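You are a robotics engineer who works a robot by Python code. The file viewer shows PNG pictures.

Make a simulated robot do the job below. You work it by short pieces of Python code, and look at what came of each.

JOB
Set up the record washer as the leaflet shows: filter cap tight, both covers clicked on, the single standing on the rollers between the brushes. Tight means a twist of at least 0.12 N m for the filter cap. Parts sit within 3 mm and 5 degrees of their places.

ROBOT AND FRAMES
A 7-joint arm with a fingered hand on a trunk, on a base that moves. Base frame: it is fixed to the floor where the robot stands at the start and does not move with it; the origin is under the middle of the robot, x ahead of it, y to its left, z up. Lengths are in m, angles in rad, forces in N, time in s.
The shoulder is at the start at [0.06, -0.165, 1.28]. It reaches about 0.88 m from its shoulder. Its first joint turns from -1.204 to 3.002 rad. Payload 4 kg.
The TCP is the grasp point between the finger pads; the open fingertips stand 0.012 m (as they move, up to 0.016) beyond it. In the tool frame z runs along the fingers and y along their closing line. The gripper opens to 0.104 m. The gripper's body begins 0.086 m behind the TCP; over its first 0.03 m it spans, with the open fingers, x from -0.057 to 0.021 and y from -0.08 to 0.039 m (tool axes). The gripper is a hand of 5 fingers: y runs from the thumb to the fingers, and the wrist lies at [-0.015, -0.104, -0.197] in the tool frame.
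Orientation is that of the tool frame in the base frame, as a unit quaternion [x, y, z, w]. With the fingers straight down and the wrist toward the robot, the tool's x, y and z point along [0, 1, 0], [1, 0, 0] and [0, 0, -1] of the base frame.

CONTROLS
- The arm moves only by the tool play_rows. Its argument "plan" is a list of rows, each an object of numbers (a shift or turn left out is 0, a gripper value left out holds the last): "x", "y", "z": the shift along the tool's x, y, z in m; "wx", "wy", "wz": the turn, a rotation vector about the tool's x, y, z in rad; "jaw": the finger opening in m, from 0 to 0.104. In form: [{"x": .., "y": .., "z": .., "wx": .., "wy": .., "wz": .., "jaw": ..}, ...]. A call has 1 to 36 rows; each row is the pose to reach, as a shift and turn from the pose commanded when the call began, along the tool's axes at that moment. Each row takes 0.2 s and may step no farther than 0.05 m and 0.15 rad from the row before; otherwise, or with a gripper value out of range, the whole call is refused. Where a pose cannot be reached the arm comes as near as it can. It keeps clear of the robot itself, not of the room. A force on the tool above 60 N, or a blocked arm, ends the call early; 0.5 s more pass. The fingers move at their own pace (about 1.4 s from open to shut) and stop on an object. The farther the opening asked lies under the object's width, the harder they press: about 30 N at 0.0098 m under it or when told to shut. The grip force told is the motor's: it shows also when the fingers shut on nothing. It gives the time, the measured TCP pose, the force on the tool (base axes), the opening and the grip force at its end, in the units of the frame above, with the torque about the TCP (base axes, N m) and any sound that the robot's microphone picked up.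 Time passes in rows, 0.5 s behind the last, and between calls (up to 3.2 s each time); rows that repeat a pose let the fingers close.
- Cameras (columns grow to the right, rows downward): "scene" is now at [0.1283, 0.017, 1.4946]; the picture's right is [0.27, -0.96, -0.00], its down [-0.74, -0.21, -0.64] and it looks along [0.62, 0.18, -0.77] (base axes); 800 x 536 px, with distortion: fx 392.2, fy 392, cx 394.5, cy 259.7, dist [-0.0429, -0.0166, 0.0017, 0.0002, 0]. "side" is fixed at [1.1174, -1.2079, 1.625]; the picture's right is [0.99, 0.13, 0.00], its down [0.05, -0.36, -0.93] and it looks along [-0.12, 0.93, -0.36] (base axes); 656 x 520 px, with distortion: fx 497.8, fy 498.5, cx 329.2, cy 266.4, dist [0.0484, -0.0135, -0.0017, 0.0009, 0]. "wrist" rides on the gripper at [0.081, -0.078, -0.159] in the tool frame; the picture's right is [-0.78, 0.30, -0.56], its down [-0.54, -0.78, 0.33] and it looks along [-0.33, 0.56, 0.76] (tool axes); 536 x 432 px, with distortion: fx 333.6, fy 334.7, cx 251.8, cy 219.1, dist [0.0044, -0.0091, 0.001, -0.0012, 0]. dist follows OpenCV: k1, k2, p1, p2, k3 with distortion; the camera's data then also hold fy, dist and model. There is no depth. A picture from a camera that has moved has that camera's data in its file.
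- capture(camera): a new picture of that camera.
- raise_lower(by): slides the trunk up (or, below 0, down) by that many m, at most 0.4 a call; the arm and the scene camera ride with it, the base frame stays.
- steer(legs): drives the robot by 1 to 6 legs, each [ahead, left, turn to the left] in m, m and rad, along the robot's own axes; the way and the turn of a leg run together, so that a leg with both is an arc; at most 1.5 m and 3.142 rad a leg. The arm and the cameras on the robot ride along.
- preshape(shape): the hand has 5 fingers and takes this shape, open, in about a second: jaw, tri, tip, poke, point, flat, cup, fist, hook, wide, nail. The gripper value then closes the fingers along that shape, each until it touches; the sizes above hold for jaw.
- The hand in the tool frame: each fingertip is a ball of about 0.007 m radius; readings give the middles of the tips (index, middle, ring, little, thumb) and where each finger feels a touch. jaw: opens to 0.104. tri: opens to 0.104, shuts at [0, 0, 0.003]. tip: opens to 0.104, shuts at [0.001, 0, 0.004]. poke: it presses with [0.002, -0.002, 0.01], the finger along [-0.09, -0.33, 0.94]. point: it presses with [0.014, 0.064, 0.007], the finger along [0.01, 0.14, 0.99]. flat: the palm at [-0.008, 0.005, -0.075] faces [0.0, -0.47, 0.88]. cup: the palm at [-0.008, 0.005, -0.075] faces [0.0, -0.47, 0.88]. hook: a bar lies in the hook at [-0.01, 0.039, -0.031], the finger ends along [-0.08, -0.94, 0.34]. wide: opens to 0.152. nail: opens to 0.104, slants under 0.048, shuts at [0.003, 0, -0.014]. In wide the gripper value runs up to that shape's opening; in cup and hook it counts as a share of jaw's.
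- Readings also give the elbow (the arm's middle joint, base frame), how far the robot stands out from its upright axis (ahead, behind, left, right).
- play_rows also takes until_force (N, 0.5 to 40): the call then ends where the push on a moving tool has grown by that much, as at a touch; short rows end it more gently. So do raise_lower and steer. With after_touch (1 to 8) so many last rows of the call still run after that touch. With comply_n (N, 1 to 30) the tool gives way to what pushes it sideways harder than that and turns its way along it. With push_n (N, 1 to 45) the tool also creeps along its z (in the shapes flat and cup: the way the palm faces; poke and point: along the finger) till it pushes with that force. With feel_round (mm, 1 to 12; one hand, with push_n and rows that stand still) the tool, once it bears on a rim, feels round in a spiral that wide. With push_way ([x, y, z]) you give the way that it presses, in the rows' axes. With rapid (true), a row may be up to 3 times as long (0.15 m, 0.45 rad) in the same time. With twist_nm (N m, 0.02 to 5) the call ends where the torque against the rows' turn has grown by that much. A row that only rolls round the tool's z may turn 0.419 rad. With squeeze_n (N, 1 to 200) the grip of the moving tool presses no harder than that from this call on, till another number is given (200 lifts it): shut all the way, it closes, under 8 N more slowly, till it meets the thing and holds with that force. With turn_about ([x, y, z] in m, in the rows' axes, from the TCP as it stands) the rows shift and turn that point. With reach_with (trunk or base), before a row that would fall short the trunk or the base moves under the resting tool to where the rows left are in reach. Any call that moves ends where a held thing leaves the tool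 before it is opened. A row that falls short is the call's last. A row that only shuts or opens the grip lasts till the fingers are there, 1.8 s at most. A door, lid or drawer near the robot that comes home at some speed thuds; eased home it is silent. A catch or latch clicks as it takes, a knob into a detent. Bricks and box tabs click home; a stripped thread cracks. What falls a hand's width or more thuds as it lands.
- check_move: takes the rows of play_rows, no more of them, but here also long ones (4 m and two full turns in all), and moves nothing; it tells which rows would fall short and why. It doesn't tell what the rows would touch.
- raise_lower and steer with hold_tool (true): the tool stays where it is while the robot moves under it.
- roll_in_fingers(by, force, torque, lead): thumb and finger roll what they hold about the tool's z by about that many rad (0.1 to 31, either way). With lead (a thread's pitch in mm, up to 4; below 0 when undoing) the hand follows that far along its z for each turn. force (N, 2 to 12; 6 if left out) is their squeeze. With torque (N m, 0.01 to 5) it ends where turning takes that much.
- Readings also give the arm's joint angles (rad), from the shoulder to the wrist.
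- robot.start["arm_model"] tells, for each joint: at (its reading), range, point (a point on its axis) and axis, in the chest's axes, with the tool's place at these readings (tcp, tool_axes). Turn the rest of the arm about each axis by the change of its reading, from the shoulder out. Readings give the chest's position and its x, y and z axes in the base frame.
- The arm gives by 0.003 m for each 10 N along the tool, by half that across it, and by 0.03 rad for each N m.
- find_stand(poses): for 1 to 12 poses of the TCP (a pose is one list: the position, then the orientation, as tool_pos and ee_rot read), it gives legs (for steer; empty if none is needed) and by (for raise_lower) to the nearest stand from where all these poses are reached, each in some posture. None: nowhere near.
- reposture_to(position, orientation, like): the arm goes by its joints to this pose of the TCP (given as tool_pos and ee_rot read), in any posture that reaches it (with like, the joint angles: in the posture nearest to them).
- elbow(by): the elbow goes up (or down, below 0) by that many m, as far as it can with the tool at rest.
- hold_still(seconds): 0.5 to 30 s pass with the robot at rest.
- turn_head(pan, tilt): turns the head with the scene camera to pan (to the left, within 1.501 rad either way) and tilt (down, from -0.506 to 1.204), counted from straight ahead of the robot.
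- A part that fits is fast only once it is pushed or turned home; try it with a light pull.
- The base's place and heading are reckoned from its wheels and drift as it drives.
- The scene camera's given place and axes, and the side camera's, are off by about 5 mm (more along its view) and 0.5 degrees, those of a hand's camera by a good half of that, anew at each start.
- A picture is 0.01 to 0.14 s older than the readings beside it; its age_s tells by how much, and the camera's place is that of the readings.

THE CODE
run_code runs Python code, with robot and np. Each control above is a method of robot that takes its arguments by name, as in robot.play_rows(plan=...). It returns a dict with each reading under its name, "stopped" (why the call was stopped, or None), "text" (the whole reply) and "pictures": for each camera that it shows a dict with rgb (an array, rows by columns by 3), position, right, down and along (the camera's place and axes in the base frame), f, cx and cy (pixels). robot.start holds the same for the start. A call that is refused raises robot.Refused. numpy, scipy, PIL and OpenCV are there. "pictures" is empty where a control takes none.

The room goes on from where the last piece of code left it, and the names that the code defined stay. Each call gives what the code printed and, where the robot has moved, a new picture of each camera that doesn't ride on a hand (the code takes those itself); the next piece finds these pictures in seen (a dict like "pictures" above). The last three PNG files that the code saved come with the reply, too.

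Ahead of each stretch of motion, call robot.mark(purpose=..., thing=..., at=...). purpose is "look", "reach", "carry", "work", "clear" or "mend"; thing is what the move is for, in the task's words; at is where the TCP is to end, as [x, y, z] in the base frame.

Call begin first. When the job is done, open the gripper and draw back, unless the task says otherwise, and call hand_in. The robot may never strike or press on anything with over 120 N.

Request:
begin()

```text
The code runs in /workdir/runs/start0.
t: 0.0
tool_pos: [0.4165, -0.2009, 1.2101]
ee_rot: [0.707, 0.707, 0.001, -0.001]
wrist_force: [-0.1, -0.4, -0.6]
wrist_torque: [-0.02, -0.01, 0.0]
finger_gap: 0.1035
finger_force: 0.0
shape: jaw
fingertips: [[0.0056, 0.0577, 0.0026], [-0.0111, 0.0582, 0.0042], [-0.0274, 0.0591, -0.0001], [-0.0422, 0.0577, -0.0193], [0.0011, -0.0597, 0.002]]
joint angles: [-0.079, 2.19, 0.37, 2.372, -1.552, 0.941, -2.012]
elbow: [0.0935, -0.4386, 1.4783]
trunk travel left (down, up): [-0.775, 0.135]
robot x, y, heading: [0.0015, 0.0019, 0.003]
stands out: [0.493, 0.24, 0.24, 0.521]
chest position: [0.0005, -0.0036, 1.2798]
chest axes: [[1.0, 0.0, -0.0012], [0.0, 1.0, 0.003], [0.0012, -0.003, 1.0]]
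head pan, tilt: [0.274, 0.871]
at 0 s; pictures: scene, side
```

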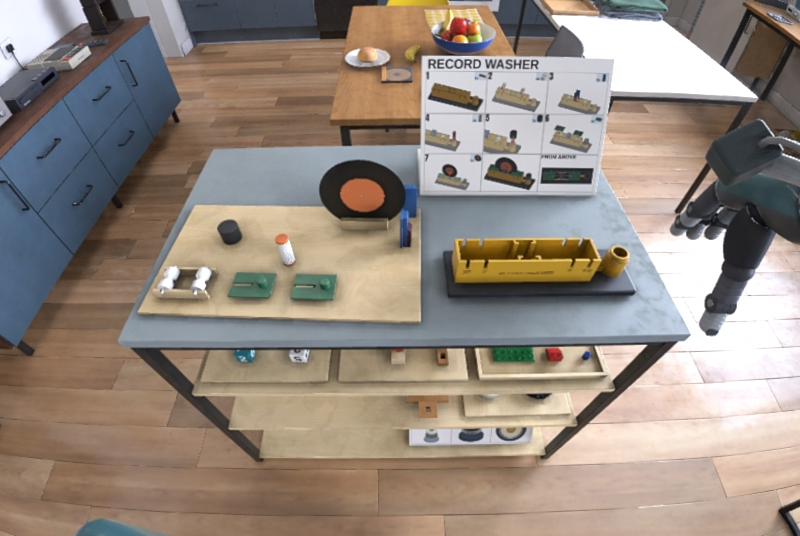

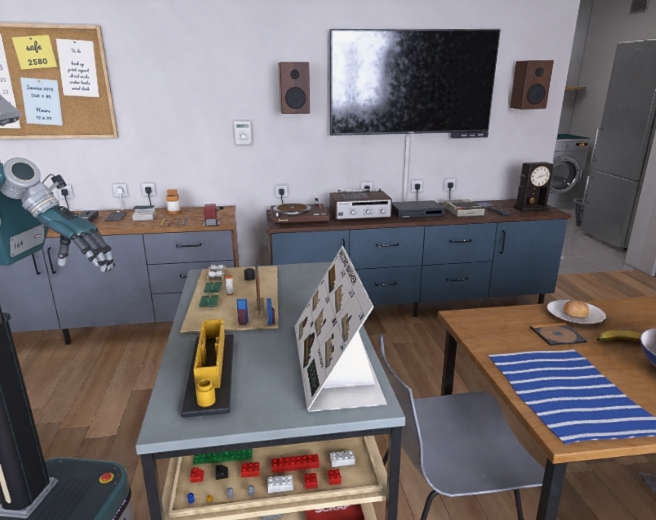

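```python
import numpy as np, cv2
from PIL import Image
print(robot.start.keys())
for k,v in robot.start.items():
    if k not in('pictures','text'): print(k,v)
P=robot.start['pictures']
for k,v in P.items(): print(k,{a:b for a,b in v.items() if a!='rgb'})
def crop(p,box,s,name):
    im=Image.fromarray(p['rgb'] if isinstance(p,dict) else p).crop(box)
    im=im.resize((int(im.width*s),int(im.height*s)),Image.BICUBIC); im.save(name)
crop(P['scene'],(410,50,625,205),6,'a.png')
crop(P['scene'],(130,150,440,330),4,'b.png')
crop(P['scene'],(430,220,650,310),6,'c.png')
```

```text
dict_keys(['stopped', 'text', 't', 'tool_pos', 'ee_rot', 'wrist_force', 'wrist_torque', 'finger_gap', 'finger_force', 'shape', 'fingertips', 'joint angles', 'elbow', 'trunk travel left (down, up)', 'robot x, y, heading', 'stands out', 'chest position', 'chest axes', 'head pan, tilt', 'pictures', 'arm_model'])
stopped None
t 0.0
tool_pos [0.4165, -0.2009, 1.2101]
ee_rot [0.707, 0.707, 0.001, -0.001]
wrist_force [-0.1, -0.4, -0.6]
wrist_torque [-0.02, -0.01, 0.0]
finger_gap 0.1035
finger_force 0.0
shape jaw
fingertips [[0.0056, 0.0577, 0.0026], [-0.0111, 0.0582, 0.0042], [-0.0274, 0.0591, -0.0001], [-0.0422, 0.0577, -0.0193], [0.0011, -0.0597, 0.002]]
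joint angles [-0.079, 2.19, 0.37, 2.372, -1.552, 0.941, -2.012]
elbow [0.0935, -0.4386, 1.4783]
trunk travel left (down, up) [-0.775, 0.135]
robot x, y, heading [0.0015, 0.0019, 0.003]
stands out [0.493, 0.24, 0.24, 0.521]
chest position [0.0005, -0.0036, 1.2798]
chest axes [[1.0, 0.0, -0.0012], [0.0, 1.0, 0.003], [0.0012, -0.003, 1.0]]
head pan, tilt [0.274, 0.871]
arm_model {'at': [-0.07924, 2.19021, 0.37036, 2.37243, -1.55125, 0.94161, -2.01202], 'range': [[-1.15192, 2.96706], [-0.40143, 2.56563], [-2.56563, 2.56563], [0.03491, 2.51327], [-2.86234, 2.86234], [-2.00713, 2.00713], [-3.00197, 3.00197]], 'point': [[0.0584, -0.0911, 0.0003], [0.0584, -0.1611, 0.0005], [0.063, -0.244, 0.0598], [0.0928, -0.4332, 0.2025], [0.1716, -0.3667, 0.1867], [0.3087, -0.2077, 0.1292], [0.3419, -0.2079, 0.0854]], 'axis': [[0.0, -1.0, 0.003], [-0.997, 0.0002, 0.0779], [0.0452, -0.8125, 0.5813], [-0.3017, 0.5436, 0.7833], [0.6299, 0.7303, -0.2642], [-0.7214, 0.4242, -0.5474], [0.6033, -0.003, -0.7975]], 'slides': [False, False, False, False, False, False, False], 'tcp': [0.4135, -0.1935, -0.0679], 'tool_axes': [[-0.0006, 1.0, -0.0043], [1.0, 0.0006, 0.0019], [0.0019, -0.0043, -1.0]]}
scene {'position': array([0.1283, 0.017 , 1.4946]), 'right': array([ 0.2708, -0.9626, -0.0032]), 'down': array([-0.737 , -0.2052, -0.644 ]), 'along': array([ 0.6193,  0.1768, -0.765 ]), 'f': 392.2, 'cx': 394.5, 'cy': 259.7, 'fy': 392.0, 'dist': array([-0.0429, -0.0166,  0.0017,  0.0002,  0.    ]), 'model': 'radial', 'age_s': 0.135}
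wrist {'position': array([ 0.3384, -0.1192,  1.3707]), 'right': array([ 0.2973, -0.777 ,  0.5549]), 'down': array([-0.7769, -0.5346, -0.3326]), 'along': array([ 0.5551, -0.3322, -0.7625]), 'f': 333.6, 'cx': 251.8, 'cy': 219.1, 'fy': 334.7, 'dist': array([ 0.0044, -0.0091,  0.001 , -0.0012,  0.    ]), 'model': 'radial', 'age_s': 0.113}
side {'position': array([ 1.1174, -1.2079,  1.625 ]), 'right': array([0.9921, 0.1258, 0.    ]), 'down': array([ 0.0452, -0.3561, -0.9334]), 'along': array([-0.1174,  0.9259, -0.359 ]), 'f': 497.8, 'cx': 329.2, 'cy': 266.4, 'fy': 498.5, 'dist': array([ 0.0484, -0.0135, -0.0017,  0.0009,  0.    ]), 'model': 'radial', 'age_s': 0.122}
at 0 s; pictures: a.png, b.png, c.png
```

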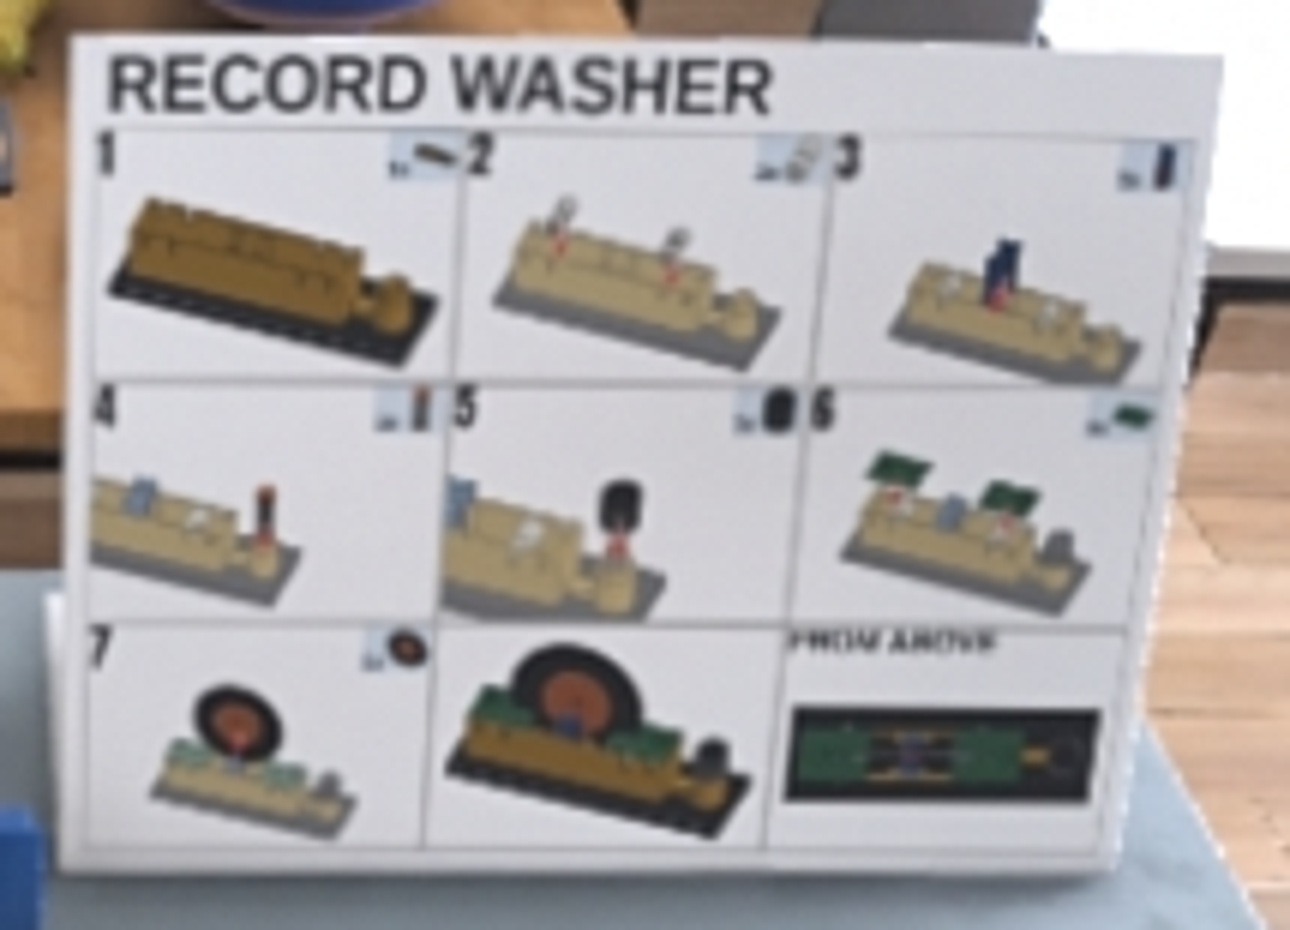

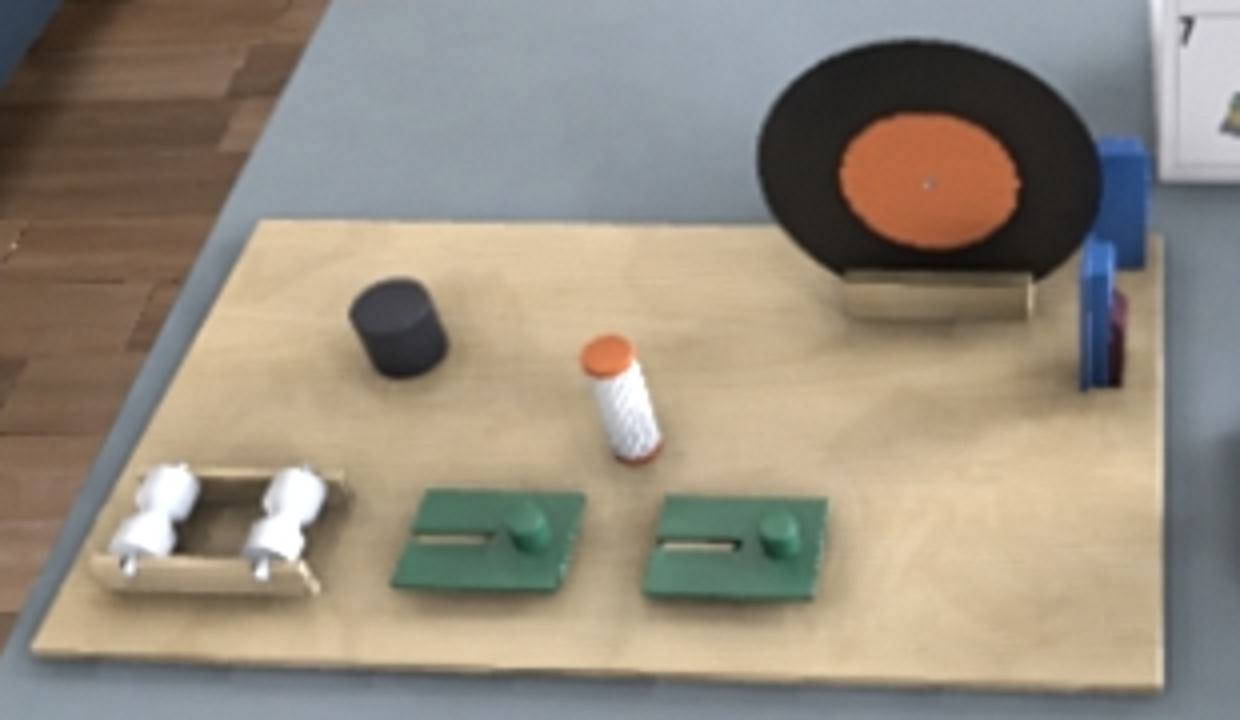

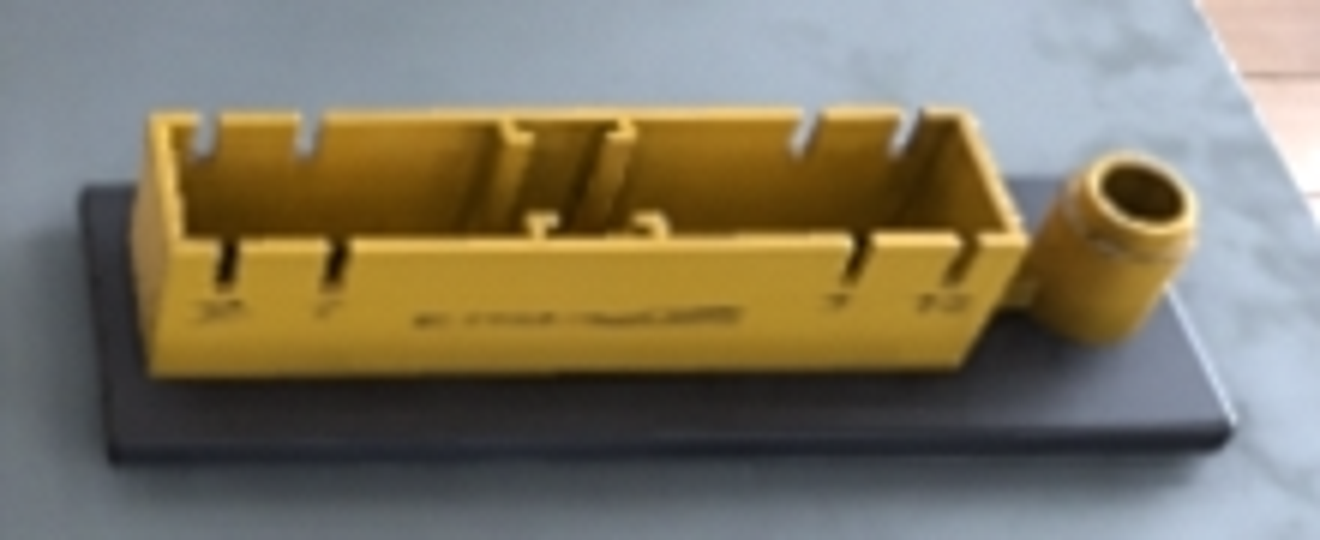

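```python
Image.fromarray(P['wrist']['rgb']).resize((1072,864),Image.BICUBIC).save('a.png')
crop(P['side'],(160,240,320,430),6,'b.png')
def Kd(p):
    return np.array([[p['f'],0,p['cx']],[0,p.get('fy',p['f']),p['cy']],[0,0,1.]]), np.array(p['dist'],float)
def Rc(p): return np.array([p['right'],p['down'],p['along']],float)
def ray(p,u,v):
    K,d=Kd(p)
    n=cv2.undistortPointsIter(np.array([[[u,v]]],float),K,d,None,None,(3,50,1e-9))[0,0]
    r=Rc(p).T@np.array([n[0],n[1],1.]); return np.array(p['position'],float), r/np.linalg.norm(r)
def onz(p,u,v,z):
    o,r=ray(p,u,v); return o+r*(z-o[2])/r[2]
def proj(p,X):
    K,d=Kd(p); X=np.atleast_2d(np.array(X,float))
    c=(X-np.array(p['position']))@Rc(p).T
    return cv2.projectPoints(c,np.zeros(3),np.zeros(3),K,d)[0][:,0,:]
def tri(*obs):
    A=np.zeros((3,3));b=np.zeros(3);rs=[]
    for p,u,v in obs:
        o,r=ray(p,u,v);M=np.eye(3)-np.outer(r,r);A+=M;b+=M@o;rs.append((o,M))
    X=np.linalg.solve(A,b)
    return X,[round(float(np.linalg.norm(M@(X-o))),4) for o,M in rs]
np.set_printoptions(precision=4,suppress=True,linewidth=150)
S=P['scene'];D=P['side']
print('table corner near right',tri((S,691,337),(D,136,446)))
print('table corner far right',tri((S,601,150),(D,405,420)))
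print('table corner near left',tri((S,119,340),(D,190,269)))
print('table corner far left',tri((S,213,150),(D,345,262)))
print('filter housing top',tri((S,620,252),(D,205,384)))
print('filter top',tri((S,282,239),(D,229,279)))
print('cap top',tri((S,228,227),(D,249,270)))
```

```text
table corner near right (array([ 0.5967, -0.4037,  0.8809]), [0.0031, 0.0031])
table corner far right (array([ 1.163 , -0.2729,  0.8893]), [0.0128, 0.0128])
table corner near left (array([0.316 , 0.5894, 0.8835]), [0.0066, 0.0066])
table corner far left (array([0.9254, 0.7982, 0.8547]), [0.0162, 0.0162])
filter housing top (array([ 0.7037, -0.2596,  0.9481]), [0.0005, 0.0005])
filter top (array([0.561 , 0.3636, 0.9506]), [0.0, 0.0])
cap top (array([0.588 , 0.5098, 0.9247]), [0.0048, 0.0048])
at 0 s; pictures: a.png, b.png
```

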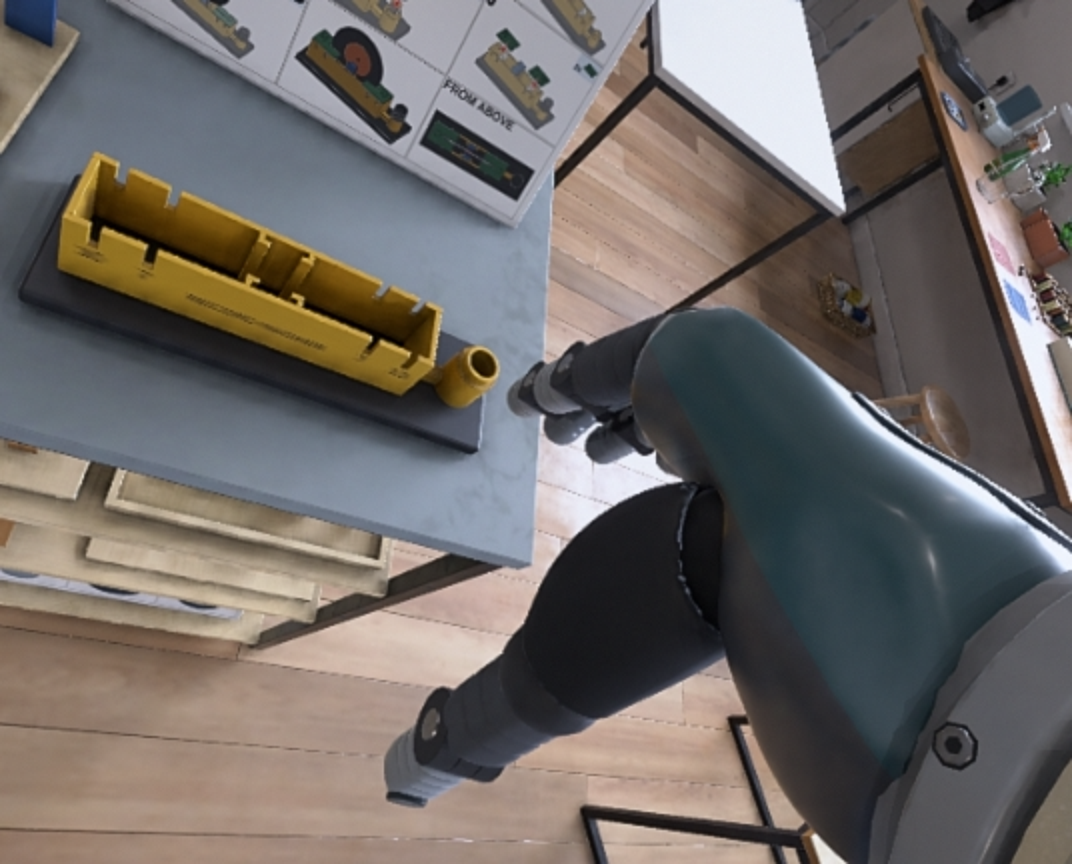

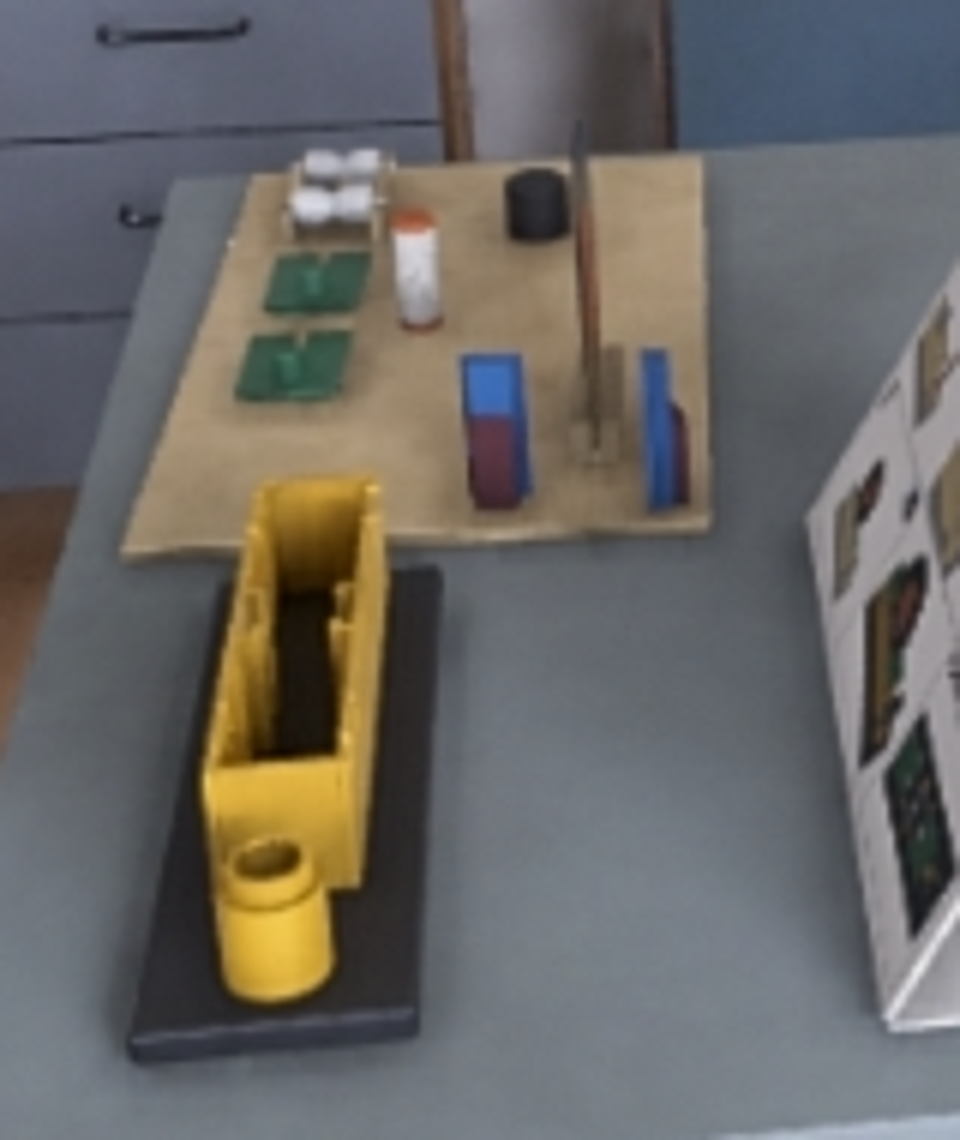

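```python
W0=P['wrist']
th=0.275
def T2(X,th=th):
    X=np.array(X,float);c,s=np.cos(th),np.sin(th)
    return np.array([c*X[0]+s*X[1],-s*X[0]+c*X[1],X[2]])
def cS(x,y): return (S,430+x/6-0.5,220+y/6-0.5)
def bS(x,y): return (S,130+x/4-0.5,150+y/4-0.5)
def bD(x,y): return (D,160+x/6-0.5,240+y/6-0.5)
def aW(x,y): return (W0,x/2-0.5,y/2-0.5)
pts={'tank NL top':[cS(172,243),bD(258,482),aW(62,216)],
'tank FL top':[cS(150,113),bD(380,480),aW(96,152)],
'tank NR top':[cS(1027,240),bD(203,770),aW(434,364)],
'tank FR top':[cS(970,112),bD(358,765),aW(443,307)],
'tank NL bot':[cS(152,377),aW(57,268)],
'neck':[cS(1140,190),bD(268,857),aW(483,362)],
'plate NR':[cS(1233,422),bD(127,1040),aW(480,447)],
'board NR':[bS(1163,686),bD(122,553)],
'board FR':[bS(1163,235),bD(712,527),aW(79,33)],
'board FL':[bS(258,220),bD(703,157)],
'board NL':[bS(32,650),bD(252,175)],
'filter top':[bS(608,355),bD(414,220)],
'cap top':[bS(392,305),bD(538,180)],
'knob1':[bS(778,523),bD(290,355)],
'knob2':[bS(525,517),bD(314,272)],
'rec ctr':[bS(929,184),bD(588,270)],
'brushA top':[bS(1099,250),bD(492,357)],
'brushB top':[bS(1122,143),bD(655,352)],
'roller1':[bS(285,515),bD(333,205)],
'roller2':[bS(157,512),bD(343,164)],
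}
for k,o in pts.items():
    X,e=tri(*o);print(k,X,T2(X),e)
```

```text
tank NL top [0.5896 0.0294 0.9601] [ 0.5754 -0.1318  0.9601] [0.002, 0.0015, 0.0033]
tank FL top [0.645  0.045  0.9565] [ 0.633  -0.1318  0.9565] [0.0019, 0.0016, 0.003]
tank NR top [ 0.6594 -0.2173  0.9613] [ 0.5757 -0.3882  0.9613] [0.001, 0.0011, 0.002]
tank FR top [ 0.717  -0.2036  0.9574] [ 0.6348 -0.3906  0.9574] [0.0013, 0.0035, 0.0022]
tank NL bot [0.5919 0.0293 0.8923] [ 0.5776 -0.1325  0.8923] [0.0004, 0.0004]
neck [ 0.7006 -0.2576  0.9507] [ 0.6043 -0.4381  0.9507] [0.0013, 0.0011, 0.0023]
plate NR [ 0.6599 -0.3049  0.8989] [ 0.5523 -0.4727  0.8989] [0.0015, 0.0011, 0.0005]
board NR [0.4938 0.0749 0.8908] [ 0.4956 -0.062   0.8908] [0.0018, 0.0018]
board FR [0.7841 0.1421 0.8874] [ 0.7932 -0.0761  0.8874] [0.0007, 0.003, 0.0027]
board FL [0.6608 0.6594 0.8892] [0.815  0.4552 0.8892] [0.0046, 0.0046]
board NL [0.3698 0.5836 0.8925] [0.5144 0.4612 0.8925] [0.0032, 0.0032]
filter top [0.5585 0.3624 0.9593] [0.6359 0.1971 0.9593] [0.0028, 0.0028]
cap top [0.5888 0.5106 0.9269] [0.7053 0.3315 0.9269] [0.0044, 0.0044]
knob1 [0.5156 0.2643 0.9158] [0.5679 0.1144 0.9158] [0.0016, 0.0016]
knob2 [0.4877 0.3809 0.9152] [0.5728 0.2341 0.9152] [0.002, 0.002]
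rec ctr [0.6937 0.2476 0.9813] [0.7349 0.05   0.9813] [0.005, 0.005]
brushA top [0.6704 0.152  0.9756] [ 0.6865 -0.0358  0.9756] [0.0008, 0.0008]
brushB top [0.7529 0.1621 0.9767] [ 0.7687 -0.0484  0.9767] [0.0027, 0.0027]
roller1 [0.4595 0.4949 0.9119] [0.5766 0.3515 0.9119] [0.0019, 0.0019]
roller2 [0.4441 0.5562 0.9143] [0.5785 0.4147 0.9143] [0.0034, 0.0034]
at 0 s; pictures: none, as the robot has not moved
```

```python
from scipy.spatial.transform import Rotation as Rot, Slerp
def Bf(U,th=th):
    c,s=np.cos(th),np.sin(th);return np.array([c*U[0]-s*U[1],s*U[0]+c*U[1],U[2]])
R0=np.array([[0,1,0],[1,0,0],[0,0,-1.]]).T
def Rz(a): return Rot.from_rotvec([0,0,a]).as_matrix()
def Rdown(yaw): return Rz(yaw)@R0
def pose(p,R): return list(map(float,p))+list(map(float,Rot.from_matrix(R).as_quat()))
for k,o in {'leaf TL':[(S,421.5,55.5),(D,341,245)],'leaf TR':[(S,613.5,59),(D,373,307)],'leaf BR':[(S,595,195),(D,307,411),aW(516,226)],'leaf BL':[(S,420,195),(D,294,326)]}.items():
    X,e=tri(*o);print(k,X,T2(X),e)
for z in (0.2,0.25,0.3): print(z,onz(D,126,468,z),onz(D,130,490,z))
crop(D,(0,140,220,520),3,'a.png')
ps=[pose(Bf([0.578,0.415,0.912]),Rdown(th+np.pi/2)),pose(Bf([0.605,-0.33,0.946]),Rdown(th+np.pi/2)),pose(Bf([0.605,-0.44,0.96]),Rdown(th)),pose(Bf([0.605,-0.44,0.96]),Rdown(th+2.2)),pose(Bf([0.605,-0.44,0.96]),Rdown(th-0.8)),
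 pose(Bf([0.705,0.33,0.91]),Rdown(th+1.5)),pose(Bf([0.77,-0.05,0.96]),Rdown(th)),pose(Bf([0.735,0.05,1.15]),Rdown(th)),pose(Bf([0.57,0.11,0.91]),Rdown(th-0.6)),pose(Bf([0.605,-0.16,0.97]),Rdown(th+2.54))]
print(robot.find_stand(poses=ps))
```

```text
leaf TL [0.974  0.1971 1.1481] [ 0.991  -0.0748  1.1481] [0.0023, 0.0023]
leaf TR [ 1.0883 -0.2057  1.1451] [ 0.9915 -0.4935  1.1451] [0.0003, 0.0003]
leaf BR [ 0.9431 -0.2494  0.887 ] [ 0.84   -0.4962  0.887 ] [0.0008, 0.0002, 0.001]
leaf BL [0.8314 0.1554 0.8881] [ 0.8424 -0.0762  0.8881] [0.0033, 0.0033]
0.2 [0.1452 0.2175 0.2   ] [0.2147 0.1167 0.2   ]
0.25 [0.1793 0.1675 0.25  ] [0.2464 0.0702 0.25  ]
0.3 [0.2134 0.1174 0.3   ] [0.2781 0.0237 0.3   ]
{'stopped': None, 'text': 'legs: [[0.15, 0.0, 0.0], [0.0, 0.0, 1.047]]\nby: -0.1', 'legs': [[0.15, 0.0, 0.0], [0.0, 0.0, 1.047]], 'by': -0.1, 'pictures': {}}
at 0 s; pictures: scene, side, a.png
```

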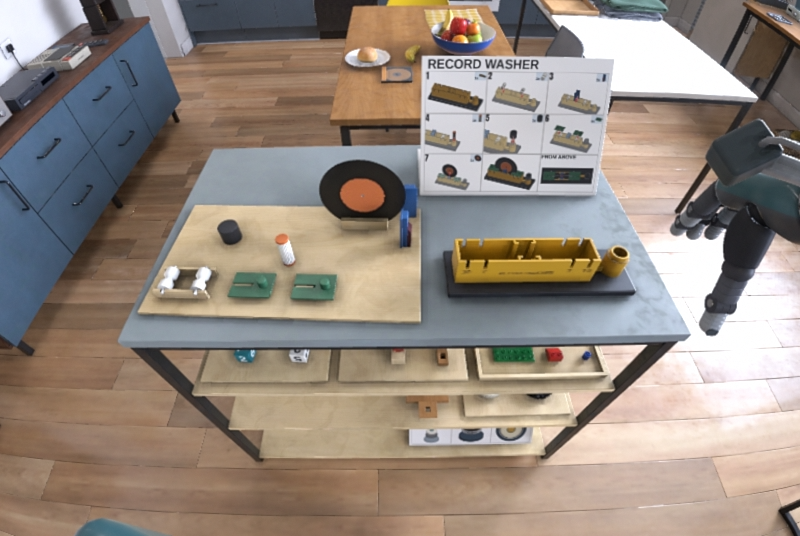

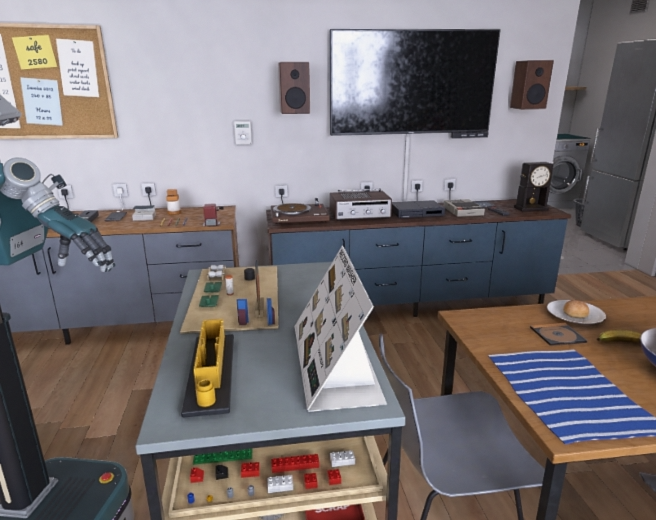

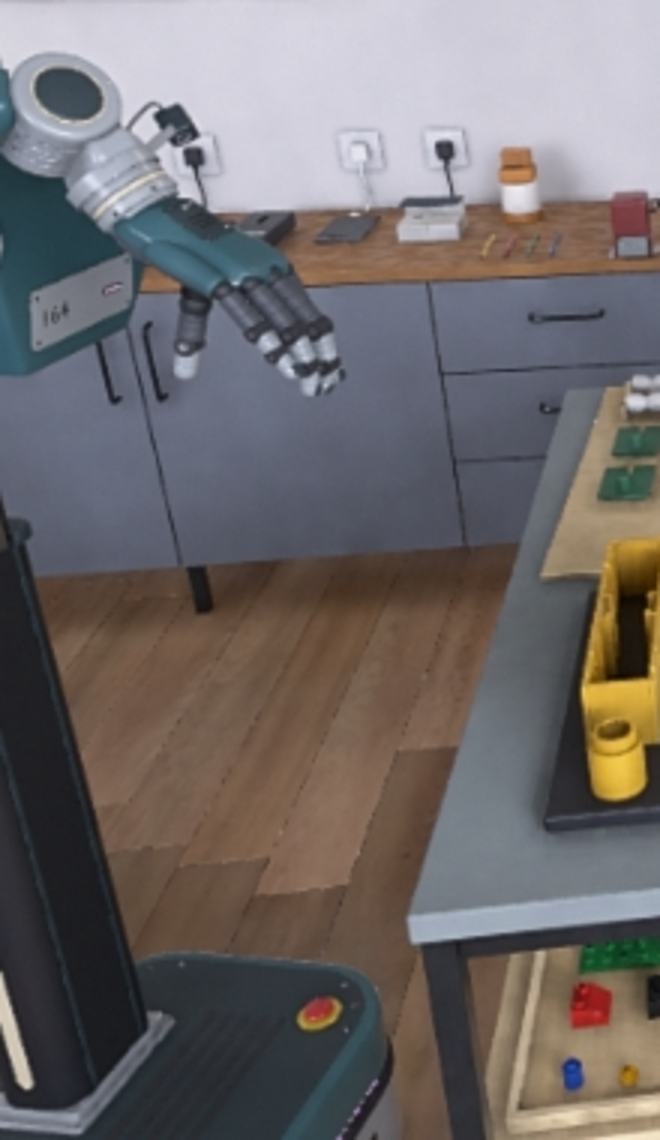

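```python
AM=robot.start['arm_model']
q0=np.array(AM['at']);RG=np.array(AM['range']);PT=np.array(AM['point']);AX=np.array(AM['axis']);AX/=np.linalg.norm(AX,axis=1)[:,None]
def rod(a,t):
    K=np.array([[0,-a[2],a[1]],[a[2],0,-a[0]],[-a[1],a[0],0]]);return np.eye(3)+np.sin(t)*K+(1-np.cos(t))*K@K
def fk(q):
    R=np.eye(3);t=np.zeros(3);ps=[];ax=[]
    for i in range(7):
        ps.append(R@PT[i]+t);ax.append(R@AX[i])
        Ri=rod(AX[i],q[i]-q0[i]);t=t+R@(PT[i]-Ri@PT[i]);R=R@Ri
    return R@np.array(AM['tcp'])+t,R@np.array(AM['tool_axes']).T,np.array(ps),np.array(ax)
def ik(p,R,q,it=60,mid=0.05):
    q=np.array(q,float)
    for k in range(it):
        x,Rr,ps,ax=fk(q)
        e=np.r_[p-x,0.3*Rot.from_matrix(R@Rr.T).as_rotvec()]
        J=np.vstack([np.cross(ax,x-ps).T,0.3*ax.T])
        Jp=J.T@np.linalg.inv(J@J.T+1e-4*np.eye(6))
        c=(q-RG.mean(1))/(RG[:,1]-RG[:,0])*2
        dq=Jp@e+(np.eye(7)-Jp@J)@(-mid*c**5*4)
        n=np.abs(dq).max()
        if n>0.3:dq*=0.3/n
        q=np.clip(q+dq,RG[:,0]+0.02,RG[:,1]-0.02)
        if np.linalg.norm(e)<3e-4 and k>8:break
    return q,np.linalg.norm(e)
def sweep(U,stand,zc):
    # stand=(u,v,heading rel. table)
    u,v,h=stand
    p=Rz(-h)@(np.array(U)-np.array([u,v,zc]))
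    qs,e=ik(p,Rdown(0.5-h),q0,150)
    out=[]
    for sg in(1,-1):
        q=qs.copy();y=0.5;last=None
        while abs(y)<4.5:
            q2,e=ik(p,Rdown(y-h),q)
            if e>2e-3 or np.abs(q2-q).max()>0.7:break
            last=y;q=q2;y+=sg*0.15
        out.append(None if last is None else round(np.degrees(last)))
    return out[::-1]
tg={'roller2':[0.578,0.415,0.912],'cap':[0.705,0.33,0.91],'cover2':[0.573,0.234,0.91],'cover1':[0.568,0.114,0.91],'brushB':[0.77,-0.05,0.96],'tankL':[0.605,-0.165,0.97],'tankR':[0.605,-0.355,0.97],'neck':[0.605,-0.44,0.97],'rec':[0.735,0.05,1.15]}
for stand,zc in [((0.13,0.05,0),1.28),((0.13,0.05,0),1.18),((0.13,0.12,0),1.2),((0.13,-0.02,0.3),1.2),((0.13,0.05,0),1.38)]:
    print(stand,zc,{k:sweep(U,stand,zc) for k,U in tg.items()})
```

```text
(0.13, 0.05, 0) 1.28 {'roller2': [None, None], 'cap': [None, None], 'cover2': [None, None], 'cover1': [None, None], 'brushB': [None, None], 'tankL': [-57, 72], 'tankR': [None, None], 'neck': [None, None], 'rec': [None, None]}
(0.13, 0.05, 0) 1.18 {'roller2': [None, None], 'cap': [None, None], 'cover2': [None, None], 'cover1': [None, None], 'brushB': [29, 29], 'tankL': [-74, 29], 'tankR': [None, None], 'neck': [None, None], 'rec': [None, None]}
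(0.13, 0.12, 0) 1.2 {'roller2': [None, None], 'cap': [None, None], 'cover2': [None, None], 'cover1': [None, None], 'brushB': [None, None], 'tankL': [None, None], 'tankR': [None, None], 'neck': [None, None], 'rec': [20, 37]}
(0.13, -0.02, 0.3) 1.2 {'roller2': [None, None], 'cap': [None, None], 'cover2': [None, None], 'cover1': [None, None], 'brushB': [-23, 37], 'tankL': [-255, 97], 'tankR': [None, None], 'neck': [None, None], 'rec': [11, 46]}
(0.13, 0.05, 0) 1.38 {'roller2': [None, None], 'cap': [None, None], 'cover2': [None, None], 'cover1': [None, None], 'brushB': [None, None], 'tankL': [None, None], 'tankR': [None, None], 'neck': [None, None], 'rec': [None, None]}
at 0 s; pictures: none, as the robot has not moved
```

```python
def ik(p,R,q,it=60,mid=0.05):
    q=np.array(q,float)
    for k in range(it):
        x,Rr,ps,ax=fk(q)
        e=np.r_[p-x,0.3*Rot.from_matrix(R@Rr.T).as_rotvec()]
        if np.linalg.norm(e)<3e-4 and k>8:break
        J=np.vstack([np.cross(ax,x-ps).T,0.3*ax.T])
        c=(q-RG.mean(1))/(RG[:,1]-RG[:,0])*2
        w=np.ones(7)
        for rep in range(2):
            Jw=J*w
            Jp=(Jw.T@np.linalg.inv(Jw@Jw.T+2e-5*np.eye(6)))*w[:,None]
            dq=Jp@e
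            if k<7: dq+=(np.eye(7)-Jp@J)@(-mid*c**5*4)
            w=np.where((np.abs(c)>0.97)&(dq*c>0),0.01,w)
        n=np.abs(dq).max()
        if n>0.3:dq*=0.3/n
        q=np.clip(q+dq,RG[:,0]+0.02,RG[:,1]-0.02)
    return q,np.linalg.norm(e)
for stand,zc in [((0.13,0.05,0),1.28),((0.13,0.05,0),1.18),((0.13,0.12,0),1.2),((0.13,-0.02,0.3),1.2),((0.13,0.05,0.6),1.2)]:
    print(stand,zc,{k:sweep(U,stand,zc) for k,U in tg.items()})
```

```text
(0.13, 0.05, 0) 1.28 {'roller2': [None, None], 'cap': [None, None], 'cover2': [None, None], 'cover1': [None, None], 'brushB': [None, None], 'tankL': [-57, 89], 'tankR': [-152, 97], 'neck': [-143, 72], 'rec': [None, None]}
(0.13, 0.05, 0) 1.18 {'roller2': [None, None], 'cap': [None, None], 'cover2': [None, None], 'cover1': [None, None], 'brushB': [20, 29], 'tankL': [-135, 29], 'tankR': [None, None], 'neck': [None, None], 'rec': [None, None]}
(0.13, 0.12, 0) 1.2 {'roller2': [None, None], 'cap': [None, None], 'cover2': [None, None], 'cover1': [None, None], 'brushB': [-14, 29], 'tankL': [None, None], 'tankR': [None, None], 'neck': [None, None], 'rec': [-6, 37]}
(0.13, -0.02, 0.3) 1.2 {'roller2': [None, None], 'cap': [None, None], 'cover2': [None, None], 'cover1': [None, None], 'brushB': [-32, 37], 'tankL': [-255, 106], 'tankR': [-83, 123], 'neck': [-255, 123], 'rec': [-14, 46]}
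(0.13, 0.05, 0.6) 1.2 {'roller2': [None, None], 'cap': [None, None], 'cover2': [29, 89], 'cover1': [-40, 123], 'brushB': [-255, 37], 'tankL': [-255, 29], 'tankR': [-49, 115], 'neck': [-255, 115], 'rec': [-109, 46]}
at 0 s; pictures: none, as the robot has not moved
```

```python
cur={'p':np.array(robot.start['tool_pos']),'R':Rot.from_quat(robot.start['ee_rot']).as_matrix()}
def row(p,R,p0,R0_,jaw=None):
    d=R0_.T@(np.array(p)-p0);w=Rot.from_matrix(R0_.T@R).as_rotvec()
    r=dict(x=float(d[0]),y=float(d[1]),z=float(d[2]),wx=float(w[0]),wy=float(w[1]),wz=float(w[2]))
    if jaw is not None:r['jaw']=float(jaw)
    return r
def chk(seq,stand,dz=0):
    u,v,h=stand;rows=[]
    for U,y in seq:
        p=Rz(-h)@(np.array(U)-np.array([u,v,dz]))
        rows.append(row(p,Rdown(y-h),cur['p'],cur['R']))
    return robot.check_move(plan=rows)
r=chk([([0.578,0.2,1.05],1.2),([0.578,0.415,1.0],1.57),([0.578,0.415,0.912],1.57),([0.578,0.415,1.05],1.57),([0.605,-0.33,1.05],1.57),([0.605,-0.33,0.946],1.57)],(0.13,0.05,0),-0.05)
print(r)
```

```text
{'stopped': None, 'text': 'would fall short: row 1, 2, 3, 4, 5, 6 (row 1: joint 1, 2 at its end (1 is at the shoulder); short by 0.09 m and 0.297 rad; another posture of the arm reaches the last pose; with reach_with the robot looks for a place from which the rows are in reach)\nfingertips at the last pose, as now bent (base frame): [[0.468, -0.321, 0.994], [0.485, -0.32, 0.993], [0.502, -0.32, 0.997], [0.517, -0.322, 1.016], [0.474, -0.438, 0.995]]', 'would fall short': 'row 1, 2, 3, 4, 5, 6 (row 1: joint 1, 2 at its end (1 is at the shoulder); short by 0.09 m and 0.297 rad; another posture of the arm reaches the last pose; with reach_with the robot looks for a place from which the rows are in reach)', 'fingertips at the last pose, as now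 bent (base frame)': [[0.468, -0.321, 0.994], [0.485, -0.32, 0.993], [0.502, -0.32, 0.997], [0.517, -0.322, 1.016], [0.474, -0.438, 0.995]], 'pictures': {}}
at 0 s; pictures: scene, side
```

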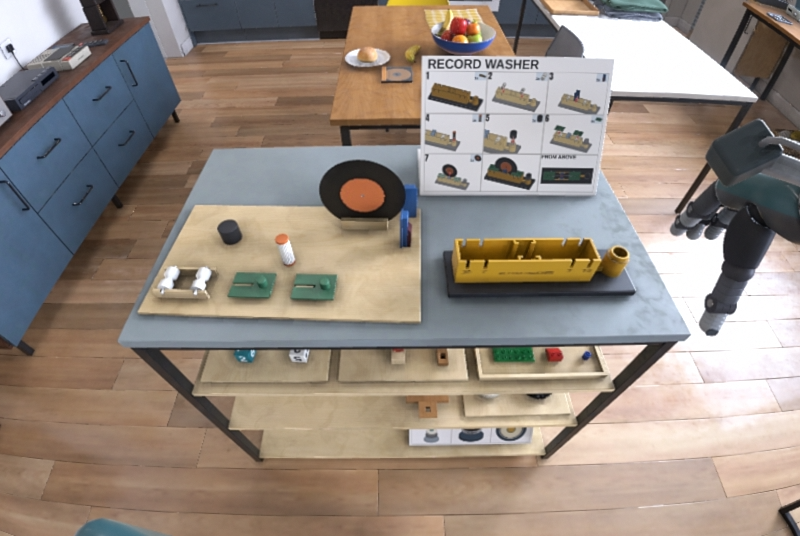

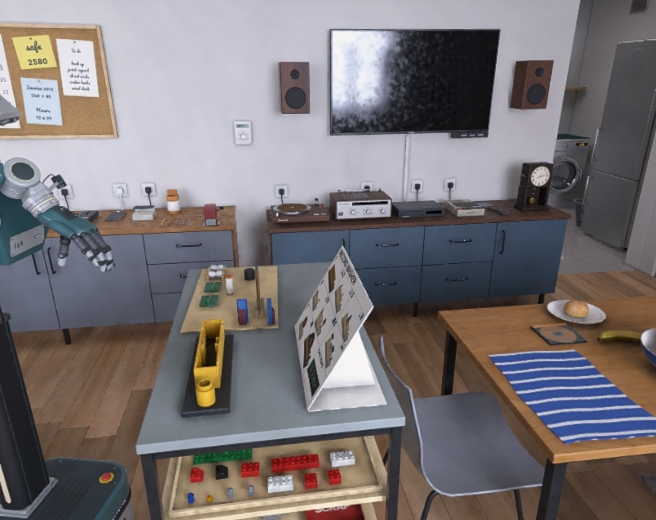

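```python
rng=np.random.default_rng(0)
def margin(q): return np.minimum(q-RG[:,0],RG[:,1]-q).min()
def multi(p,R,n=30):
    out=[]
    for i in range(n):
        q,e=ik(p,R,rng.uniform(RG[:,0],RG[:,1]),80)
        if e<1e-3: out.append(q)
    return sorted(out,key=lambda q:-margin(q))
def loc(U,stand,zc):
    u,v,h=stand;return Rz(-h)@(np.array(U)-np.array([u,v,zc]))
st=(0.13,0.05,0);zc=1.25
for U,y in [([0.578,0.415,0.912],1.57),([0.605,-0.33,0.946],1.57),([0.605,-0.33,0.946],0),([0.735,0.05,1.15],0)]:
    print(U,y)
    for q in multi(loc(U,st,zc),Rdown(y))[:8]: print('  ',q.round(2),round(margin(q),2),fk(q)[2][3].round(2))
```

```text
[0.578, 0.415, 0.912] 1.57
   [ 1.14 -0.31 -1.41  0.98  1.3  -0.96 -0.38] 0.09 [ 0.35 -0.04 -0.13]
   [ 1.01 -0.34 -1.21  0.98  1.08 -1.08 -0.44] 0.06 [ 0.33 -0.03 -0.16]
   [ 0.92 -0.38 -1.07  0.98 -2.2   1.16  2.65] 0.02 [ 0.31 -0.02 -0.18]
   [ 1.55 -0.38 -2.08  0.98 -0.98  0.54  2.66] 0.02 [ 0.37 -0.02 -0.01]
   [ 1.55 -0.38 -2.08  0.98  2.16 -0.54 -0.48] 0.02 [ 0.37 -0.02 -0.01]
   [ 0.92 -0.38 -1.06  0.98  0.94 -1.16 -0.5 ] 0.02 [ 0.31 -0.02 -0.18]
   [ 0.92 -0.38 -1.06  0.98  0.94 -1.16 -0.5 ] 0.02 [ 0.31 -0.02 -0.18]
   [ 1.55 -0.38 -2.08  0.98 -0.98  0.54  2.66] 0.02 [ 0.37 -0.02 -0.01]
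[0.605, -0.33, 0.946] 1.57
   [ 1.42  1.25 -1.71  1.3  -0.87  1.32  1.44] 0.68 [ 0.18 -0.48 -0.02]
   [ 1.69  1.23 -2.08  1.3   2.41 -1.25 -1.77] 0.45 [ 0.19 -0.48  0.01]
   [ 0.56  1.01 -0.31  1.3  -1.46  1.74  1.61] 0.27 [ 0.17 -0.45 -0.15]
   [1.68 0.09 2.07 1.3  1.48 1.75 0.24] 0.26 [ 0.39 -0.21  0.03]
   [ 0.52  0.91 -0.14  1.3   1.55 -1.85 -1.52] 0.16 [ 0.18 -0.43 -0.17]
   [1.58 0.05 1.93 1.3  1.61 1.86 0.24] 0.15 [ 0.4 -0.2 -0. ]
   [-1.02  2.46 -0.18  1.3  -2.77 -1.14 -2.44] 0.09 [ 0.29 -0.38  0.12]
   [1.5  0.02 1.82 1.3  1.72 1.95 0.25] 0.06 [ 0.4  -0.19 -0.03]
[0.605, -0.33, 0.946] 0
   [-0.56  1.7   0.14  1.95  1.04 -0.59  0.75] 0.57 [ 0.1  -0.5   0.03]
   [-0.1   1.05  0.15  1.95  0.93 -1.16  0.27] 0.57 [ 0.06 -0.46 -0.17]
   [-0.1   1.04  0.16  1.95  0.93 -1.17  0.27] 0.57 [ 0.06 -0.46 -0.17]
   [-0.52  1.91 -0.06  1.95  0.96 -0.4   1.01] 0.57 [ 0.13 -0.48  0.09]
   [ 1.09  1.55 -1.42  1.95  1.05 -0.7   0.64] 0.57 [ 0.08 -0.5  -0.01]
   [ 0.05  0.65  0.35  1.95  0.73 -1.48 -0.03] 0.52 [ 0.09 -0.37 -0.26]
   [ 1.73  1.55 -2.07  1.95 -2.09  0.69 -2.49] 0.5 [ 0.09 -0.5  -0.  ]
   [-0.71  1.64  0.33  1.95  1.05 -0.64  0.7 ] 0.45 [ 0.09 -0.5   0.01]
[0.735, 0.05, 1.15] 0
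   [ 1.95  0.47 -1.79  1.66  1.29 -1.26  1.26] 0.75 [ 0.35 -0.3   0.11]
   [ 1.85  0.48 -1.65  1.66 -1.92  1.35 -1.91] 0.65 [ 0.36 -0.3   0.08]
   [ 1.73  0.48 -1.5   1.66  1.13 -1.45  1.18] 0.55 [ 0.36 -0.3   0.05]
   [ 1.72  0.48 -1.48  1.66 -2.02  1.47 -1.96] 0.54 [ 0.37 -0.3   0.05]
   [ 1.7   0.48 -1.46  1.66 -2.03  1.48 -1.97] 0.53 [ 0.37 -0.3   0.04]
   [ 1.45  0.42 -1.12  1.66  0.9  -1.68  1.04] 0.32 [ 0.38 -0.28 -0.03]
   [ 1.34  0.36 -0.96  1.66  0.77 -1.78  0.95] 0.23 [ 0.38 -0.26 -0.06]
   [ 1.34  0.36 -0.96  1.66  0.77 -1.78  0.95] 0.23 [ 0.38 -0.26 -0.06]
at 0 s; pictures: none, as the robot has not moved
```

```python
QN=np.array([1.0,0.55,-0.8,1.5,1.0,-1.2,0.4])
def best(p,R):
    b=None
    for seed in (QN,QN+[0.5,0,-0.8,0,0.4,0.2,0],QN+[-0.6,0.3,0.8,0,0,0,0],QN+[0,0.4,-0.5,0,1.0,0,-1.2]):
        q=seed
        for k in range(3): q,e=ik(p,R,q,30,0.1)
        if e<1e-3 and q[1]<1.45 and q[5]<0 and (b is None or margin(q)>margin(b)): b=q
    return b
need={'rol2':([0.578,0.415,0.912],90),'rolR':([0.605,-0.345,0.946],90),'rolRup':([0.605,-0.345,1.02],90),'brA':([0.686,-0.036,0.965],90),'brB':([0.77,-0.05,0.965],0),'brin':([0.585,-0.26,1.07],0),
'filt':([0.636,0.197,0.95],45),'neck0':([0.605,-0.44,1.04],0),'neck60':([0.605,-0.44,0.97],60),'neck-90':([0.605,-0.44,0.97],-90),'cap':([0.705,0.33,0.91],60),
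'cov2':([0.573,0.234,0.91],120),'covL':([0.605,-0.15,0.97],-60),'rec':([0.735,0.05,1.055],0),'recin':([0.605,-0.26,1.17],0)}
for st,zc in [((0.13,0.05,0),1.25),((0.13,0.15,0),1.25),((0.12,0.1,0.3),1.25),((0.12,0.1,0.3),1.18),((0.1,0.08,0.5),1.22),((0.12,0.2,0.2),1.22)]:
    o={}
    for k,(U,y) in need.items():
        b=best(loc(U,st,zc),Rdown(np.radians(y)-st[2]));o[k]=None if b is None else round(float(margin(b)),2)
    print(st,zc,o)
```

```text
(0.13, 0.05, 0) 1.25 {'rol2': 0.09, 'rolR': 0.54, 'rolRup': 0.43, 'brA': 0.77, 'brB': 0.84, 'brin': None, 'filt': 0.72, 'neck0': 0.8, 'neck60': 0.69, 'neck-90': 0.36, 'cap': 0.25, 'cov2': 0.53, 'covL': 0.21, 'rec': 0.65, 'recin': 0.44}
(0.13, 0.15, 0) 1.25 {'rol2': 0.41, 'rolR': 0.32, 'rolRup': 0.23, 'brA': 0.68, 'brB': 0.91, 'brin': 0.53, 'filt': 0.61, 'neck0': 0.81, 'neck60': 0.37, 'neck-90': 0.54, 'cap': 0.55, 'cov2': 0.76, 'covL': 0.3, 'rec': 0.71, 'recin': None}
(0.12, 0.1, 0.3) 1.25 {'rol2': 0.64, 'rolR': 0.34, 'rolRup': 0.22, 'brA': 0.86, 'brB': 0.75, 'brin': 0.37, 'filt': 0.52, 'neck0': 0.52, 'neck60': 0.37, 'neck-90': 0.26, 'cap': 0.81, 'cov2': 0.86, 'covL': 0.26, 'rec': 0.6, 'recin': 0.31}
(0.12, 0.1, 0.3) 1.18 {'rol2': 0.66, 'rolR': 0.23, 'rolRup': 0.1, 'brA': 0.74, 'brB': 0.72, 'brin': 0.33, 'filt': 0.48, 'neck0': 0.41, 'neck60': 0.26, 'neck-90': 0.14, 'cap': 0.84, 'cov2': 0.79, 'covL': 0.08, 'rec': 0.56, 'recin': 0.18}
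(0.1, 0.08, 0.5) 1.22 {'rol2': 0.85, 'rolR': 0.17, 'rolRup': 0.08, 'brA': 0.78, 'brB': 0.71, 'brin': 0.31, 'filt': 0.48, 'neck0': 0.39, 'neck60': 0.22, 'neck-90': 0.12, 'cap': 1.04, 'cov2': 0.8, 'covL': 0.09, 'rec': 0.58, 'recin': 0.15}
(0.12, 0.2, 0.2) 1.22 {'rol2': 0.81, 'rolR': 0.14, 'rolRup': 0.09, 'brA': 0.65, 'brB': 0.85, 'brin': 0.46, 'filt': 0.46, 'neck0': 0.59, 'neck60': None, 'neck-90': 0.47, 'cap': 0.96, 'cov2': 0.76, 'covL': None, 'rec': 0.64, 'recin': 0.34}
at 0 s; pictures: none, as the robot has not moved
```

```python
log=[]
def show(r,keys=('t','tool_pos','wrist_force','wrist_torque','finger_gap','finger_force','joint angles','stopped')):
    print({k:r.get(k) for k in keys})
def upd(r):
    global last
    last=r;log.append({k:v for k,v in r.items() if k!='pictures'});return r
robot.mark(purpose='reach',thing='rollers',at=[0.546,0.103,1.21])
r=upd(robot.steer(legs=[[0.108,0.119,0.372]]));print(r['text'])
robot.mark(purpose='look',thing='leaflet, washer and parts',at=list(r['tool_pos']))
r=upd(robot.turn_head(pan=-0.25,tilt=0.92));print(r['text'])
W1=robot.capture(camera='wrist')['pictures']['wrist']
Image.fromarray(W1['rgb']).resize((1072,864),Image.BICUBIC).save('a.png')
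```

```text
t: 2.0
tool_pos: [0.5436, 0.1019, 1.2098]
ee_rot: [0.561, 0.828, 0.0, -0.001]
wrist_force: [0.8, -0.3, -0.5]
wrist_torque: [-0.01, -0.03, 0.0]
finger_gap: 0.1037
finger_force: 0.1
shape: jaw
fingertips: [[0.0056, 0.0577, 0.0026], [-0.0111, 0.0582, 0.0042], [-0.0274, 0.0591, -0.0001], [-0.0422, 0.0577, -0.0193], [0.0011, -0.0597, 0.002]]
joint angles: [-0.082, 2.192, 0.372, 2.37, -1.548, 0.941, -2.014]
elbow: [0.3335, -0.2348, 1.4828]
trunk travel left (down, up): [-0.775, 0.135]
robot x, y, heading: [0.0791, 0.1321, 0.377]
stands out: [0.494, 0.24, 0.24, 0.52]
chest position: [0.0846, 0.1316, 1.2793]
chest axes: [[0.9295, 0.3689, -0.0018], [-0.3689, 0.9295, 0.0023], [0.0025, -0.0015, 1.0]]
head pan, tilt: [0.274, 0.871]
t: 3.4
tool_pos: [0.5415, 0.1021, 1.2098]
ee_rot: [0.561, 0.828, 0.001, -0.001]
wrist_force: [0.4, -0.7, 0.5]
wrist_torque: [0.01, 0.02, 0.0]
finger_gap: 0.1037
finger_force: 0.0
shape: jaw
fingertips: [[0.0056, 0.0577, 0.0026], [-0.0111, 0.0582, 0.0042], [-0.0274, 0.0591, -0.0001], [-0.0422, 0.0577, -0.0193], [0.0011, -0.0597, 0.002]]
joint angles: [-0.079, 2.19, 0.37, 2.37, -1.548, 0.942, -2.014]
elbow: [0.329, -0.237, 1.4806]
trunk travel left (down, up): [-0.775, 0.135]
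robot x, y, heading: [0.0792, 0.1324, 0.377]
stands out: [0.493, 0.24, 0.24, 0.522]
chest position: [0.0845, 0.1315, 1.2803]
chest axes: [[0.9295, 0.3688, -0.0012], [-0.3688, 0.9295, 0.003], [0.0023, -0.0024, 1.0]]
head pan, tilt: [-0.251, 0.92]
at 3 s; pictures: scene, side, a.png
```

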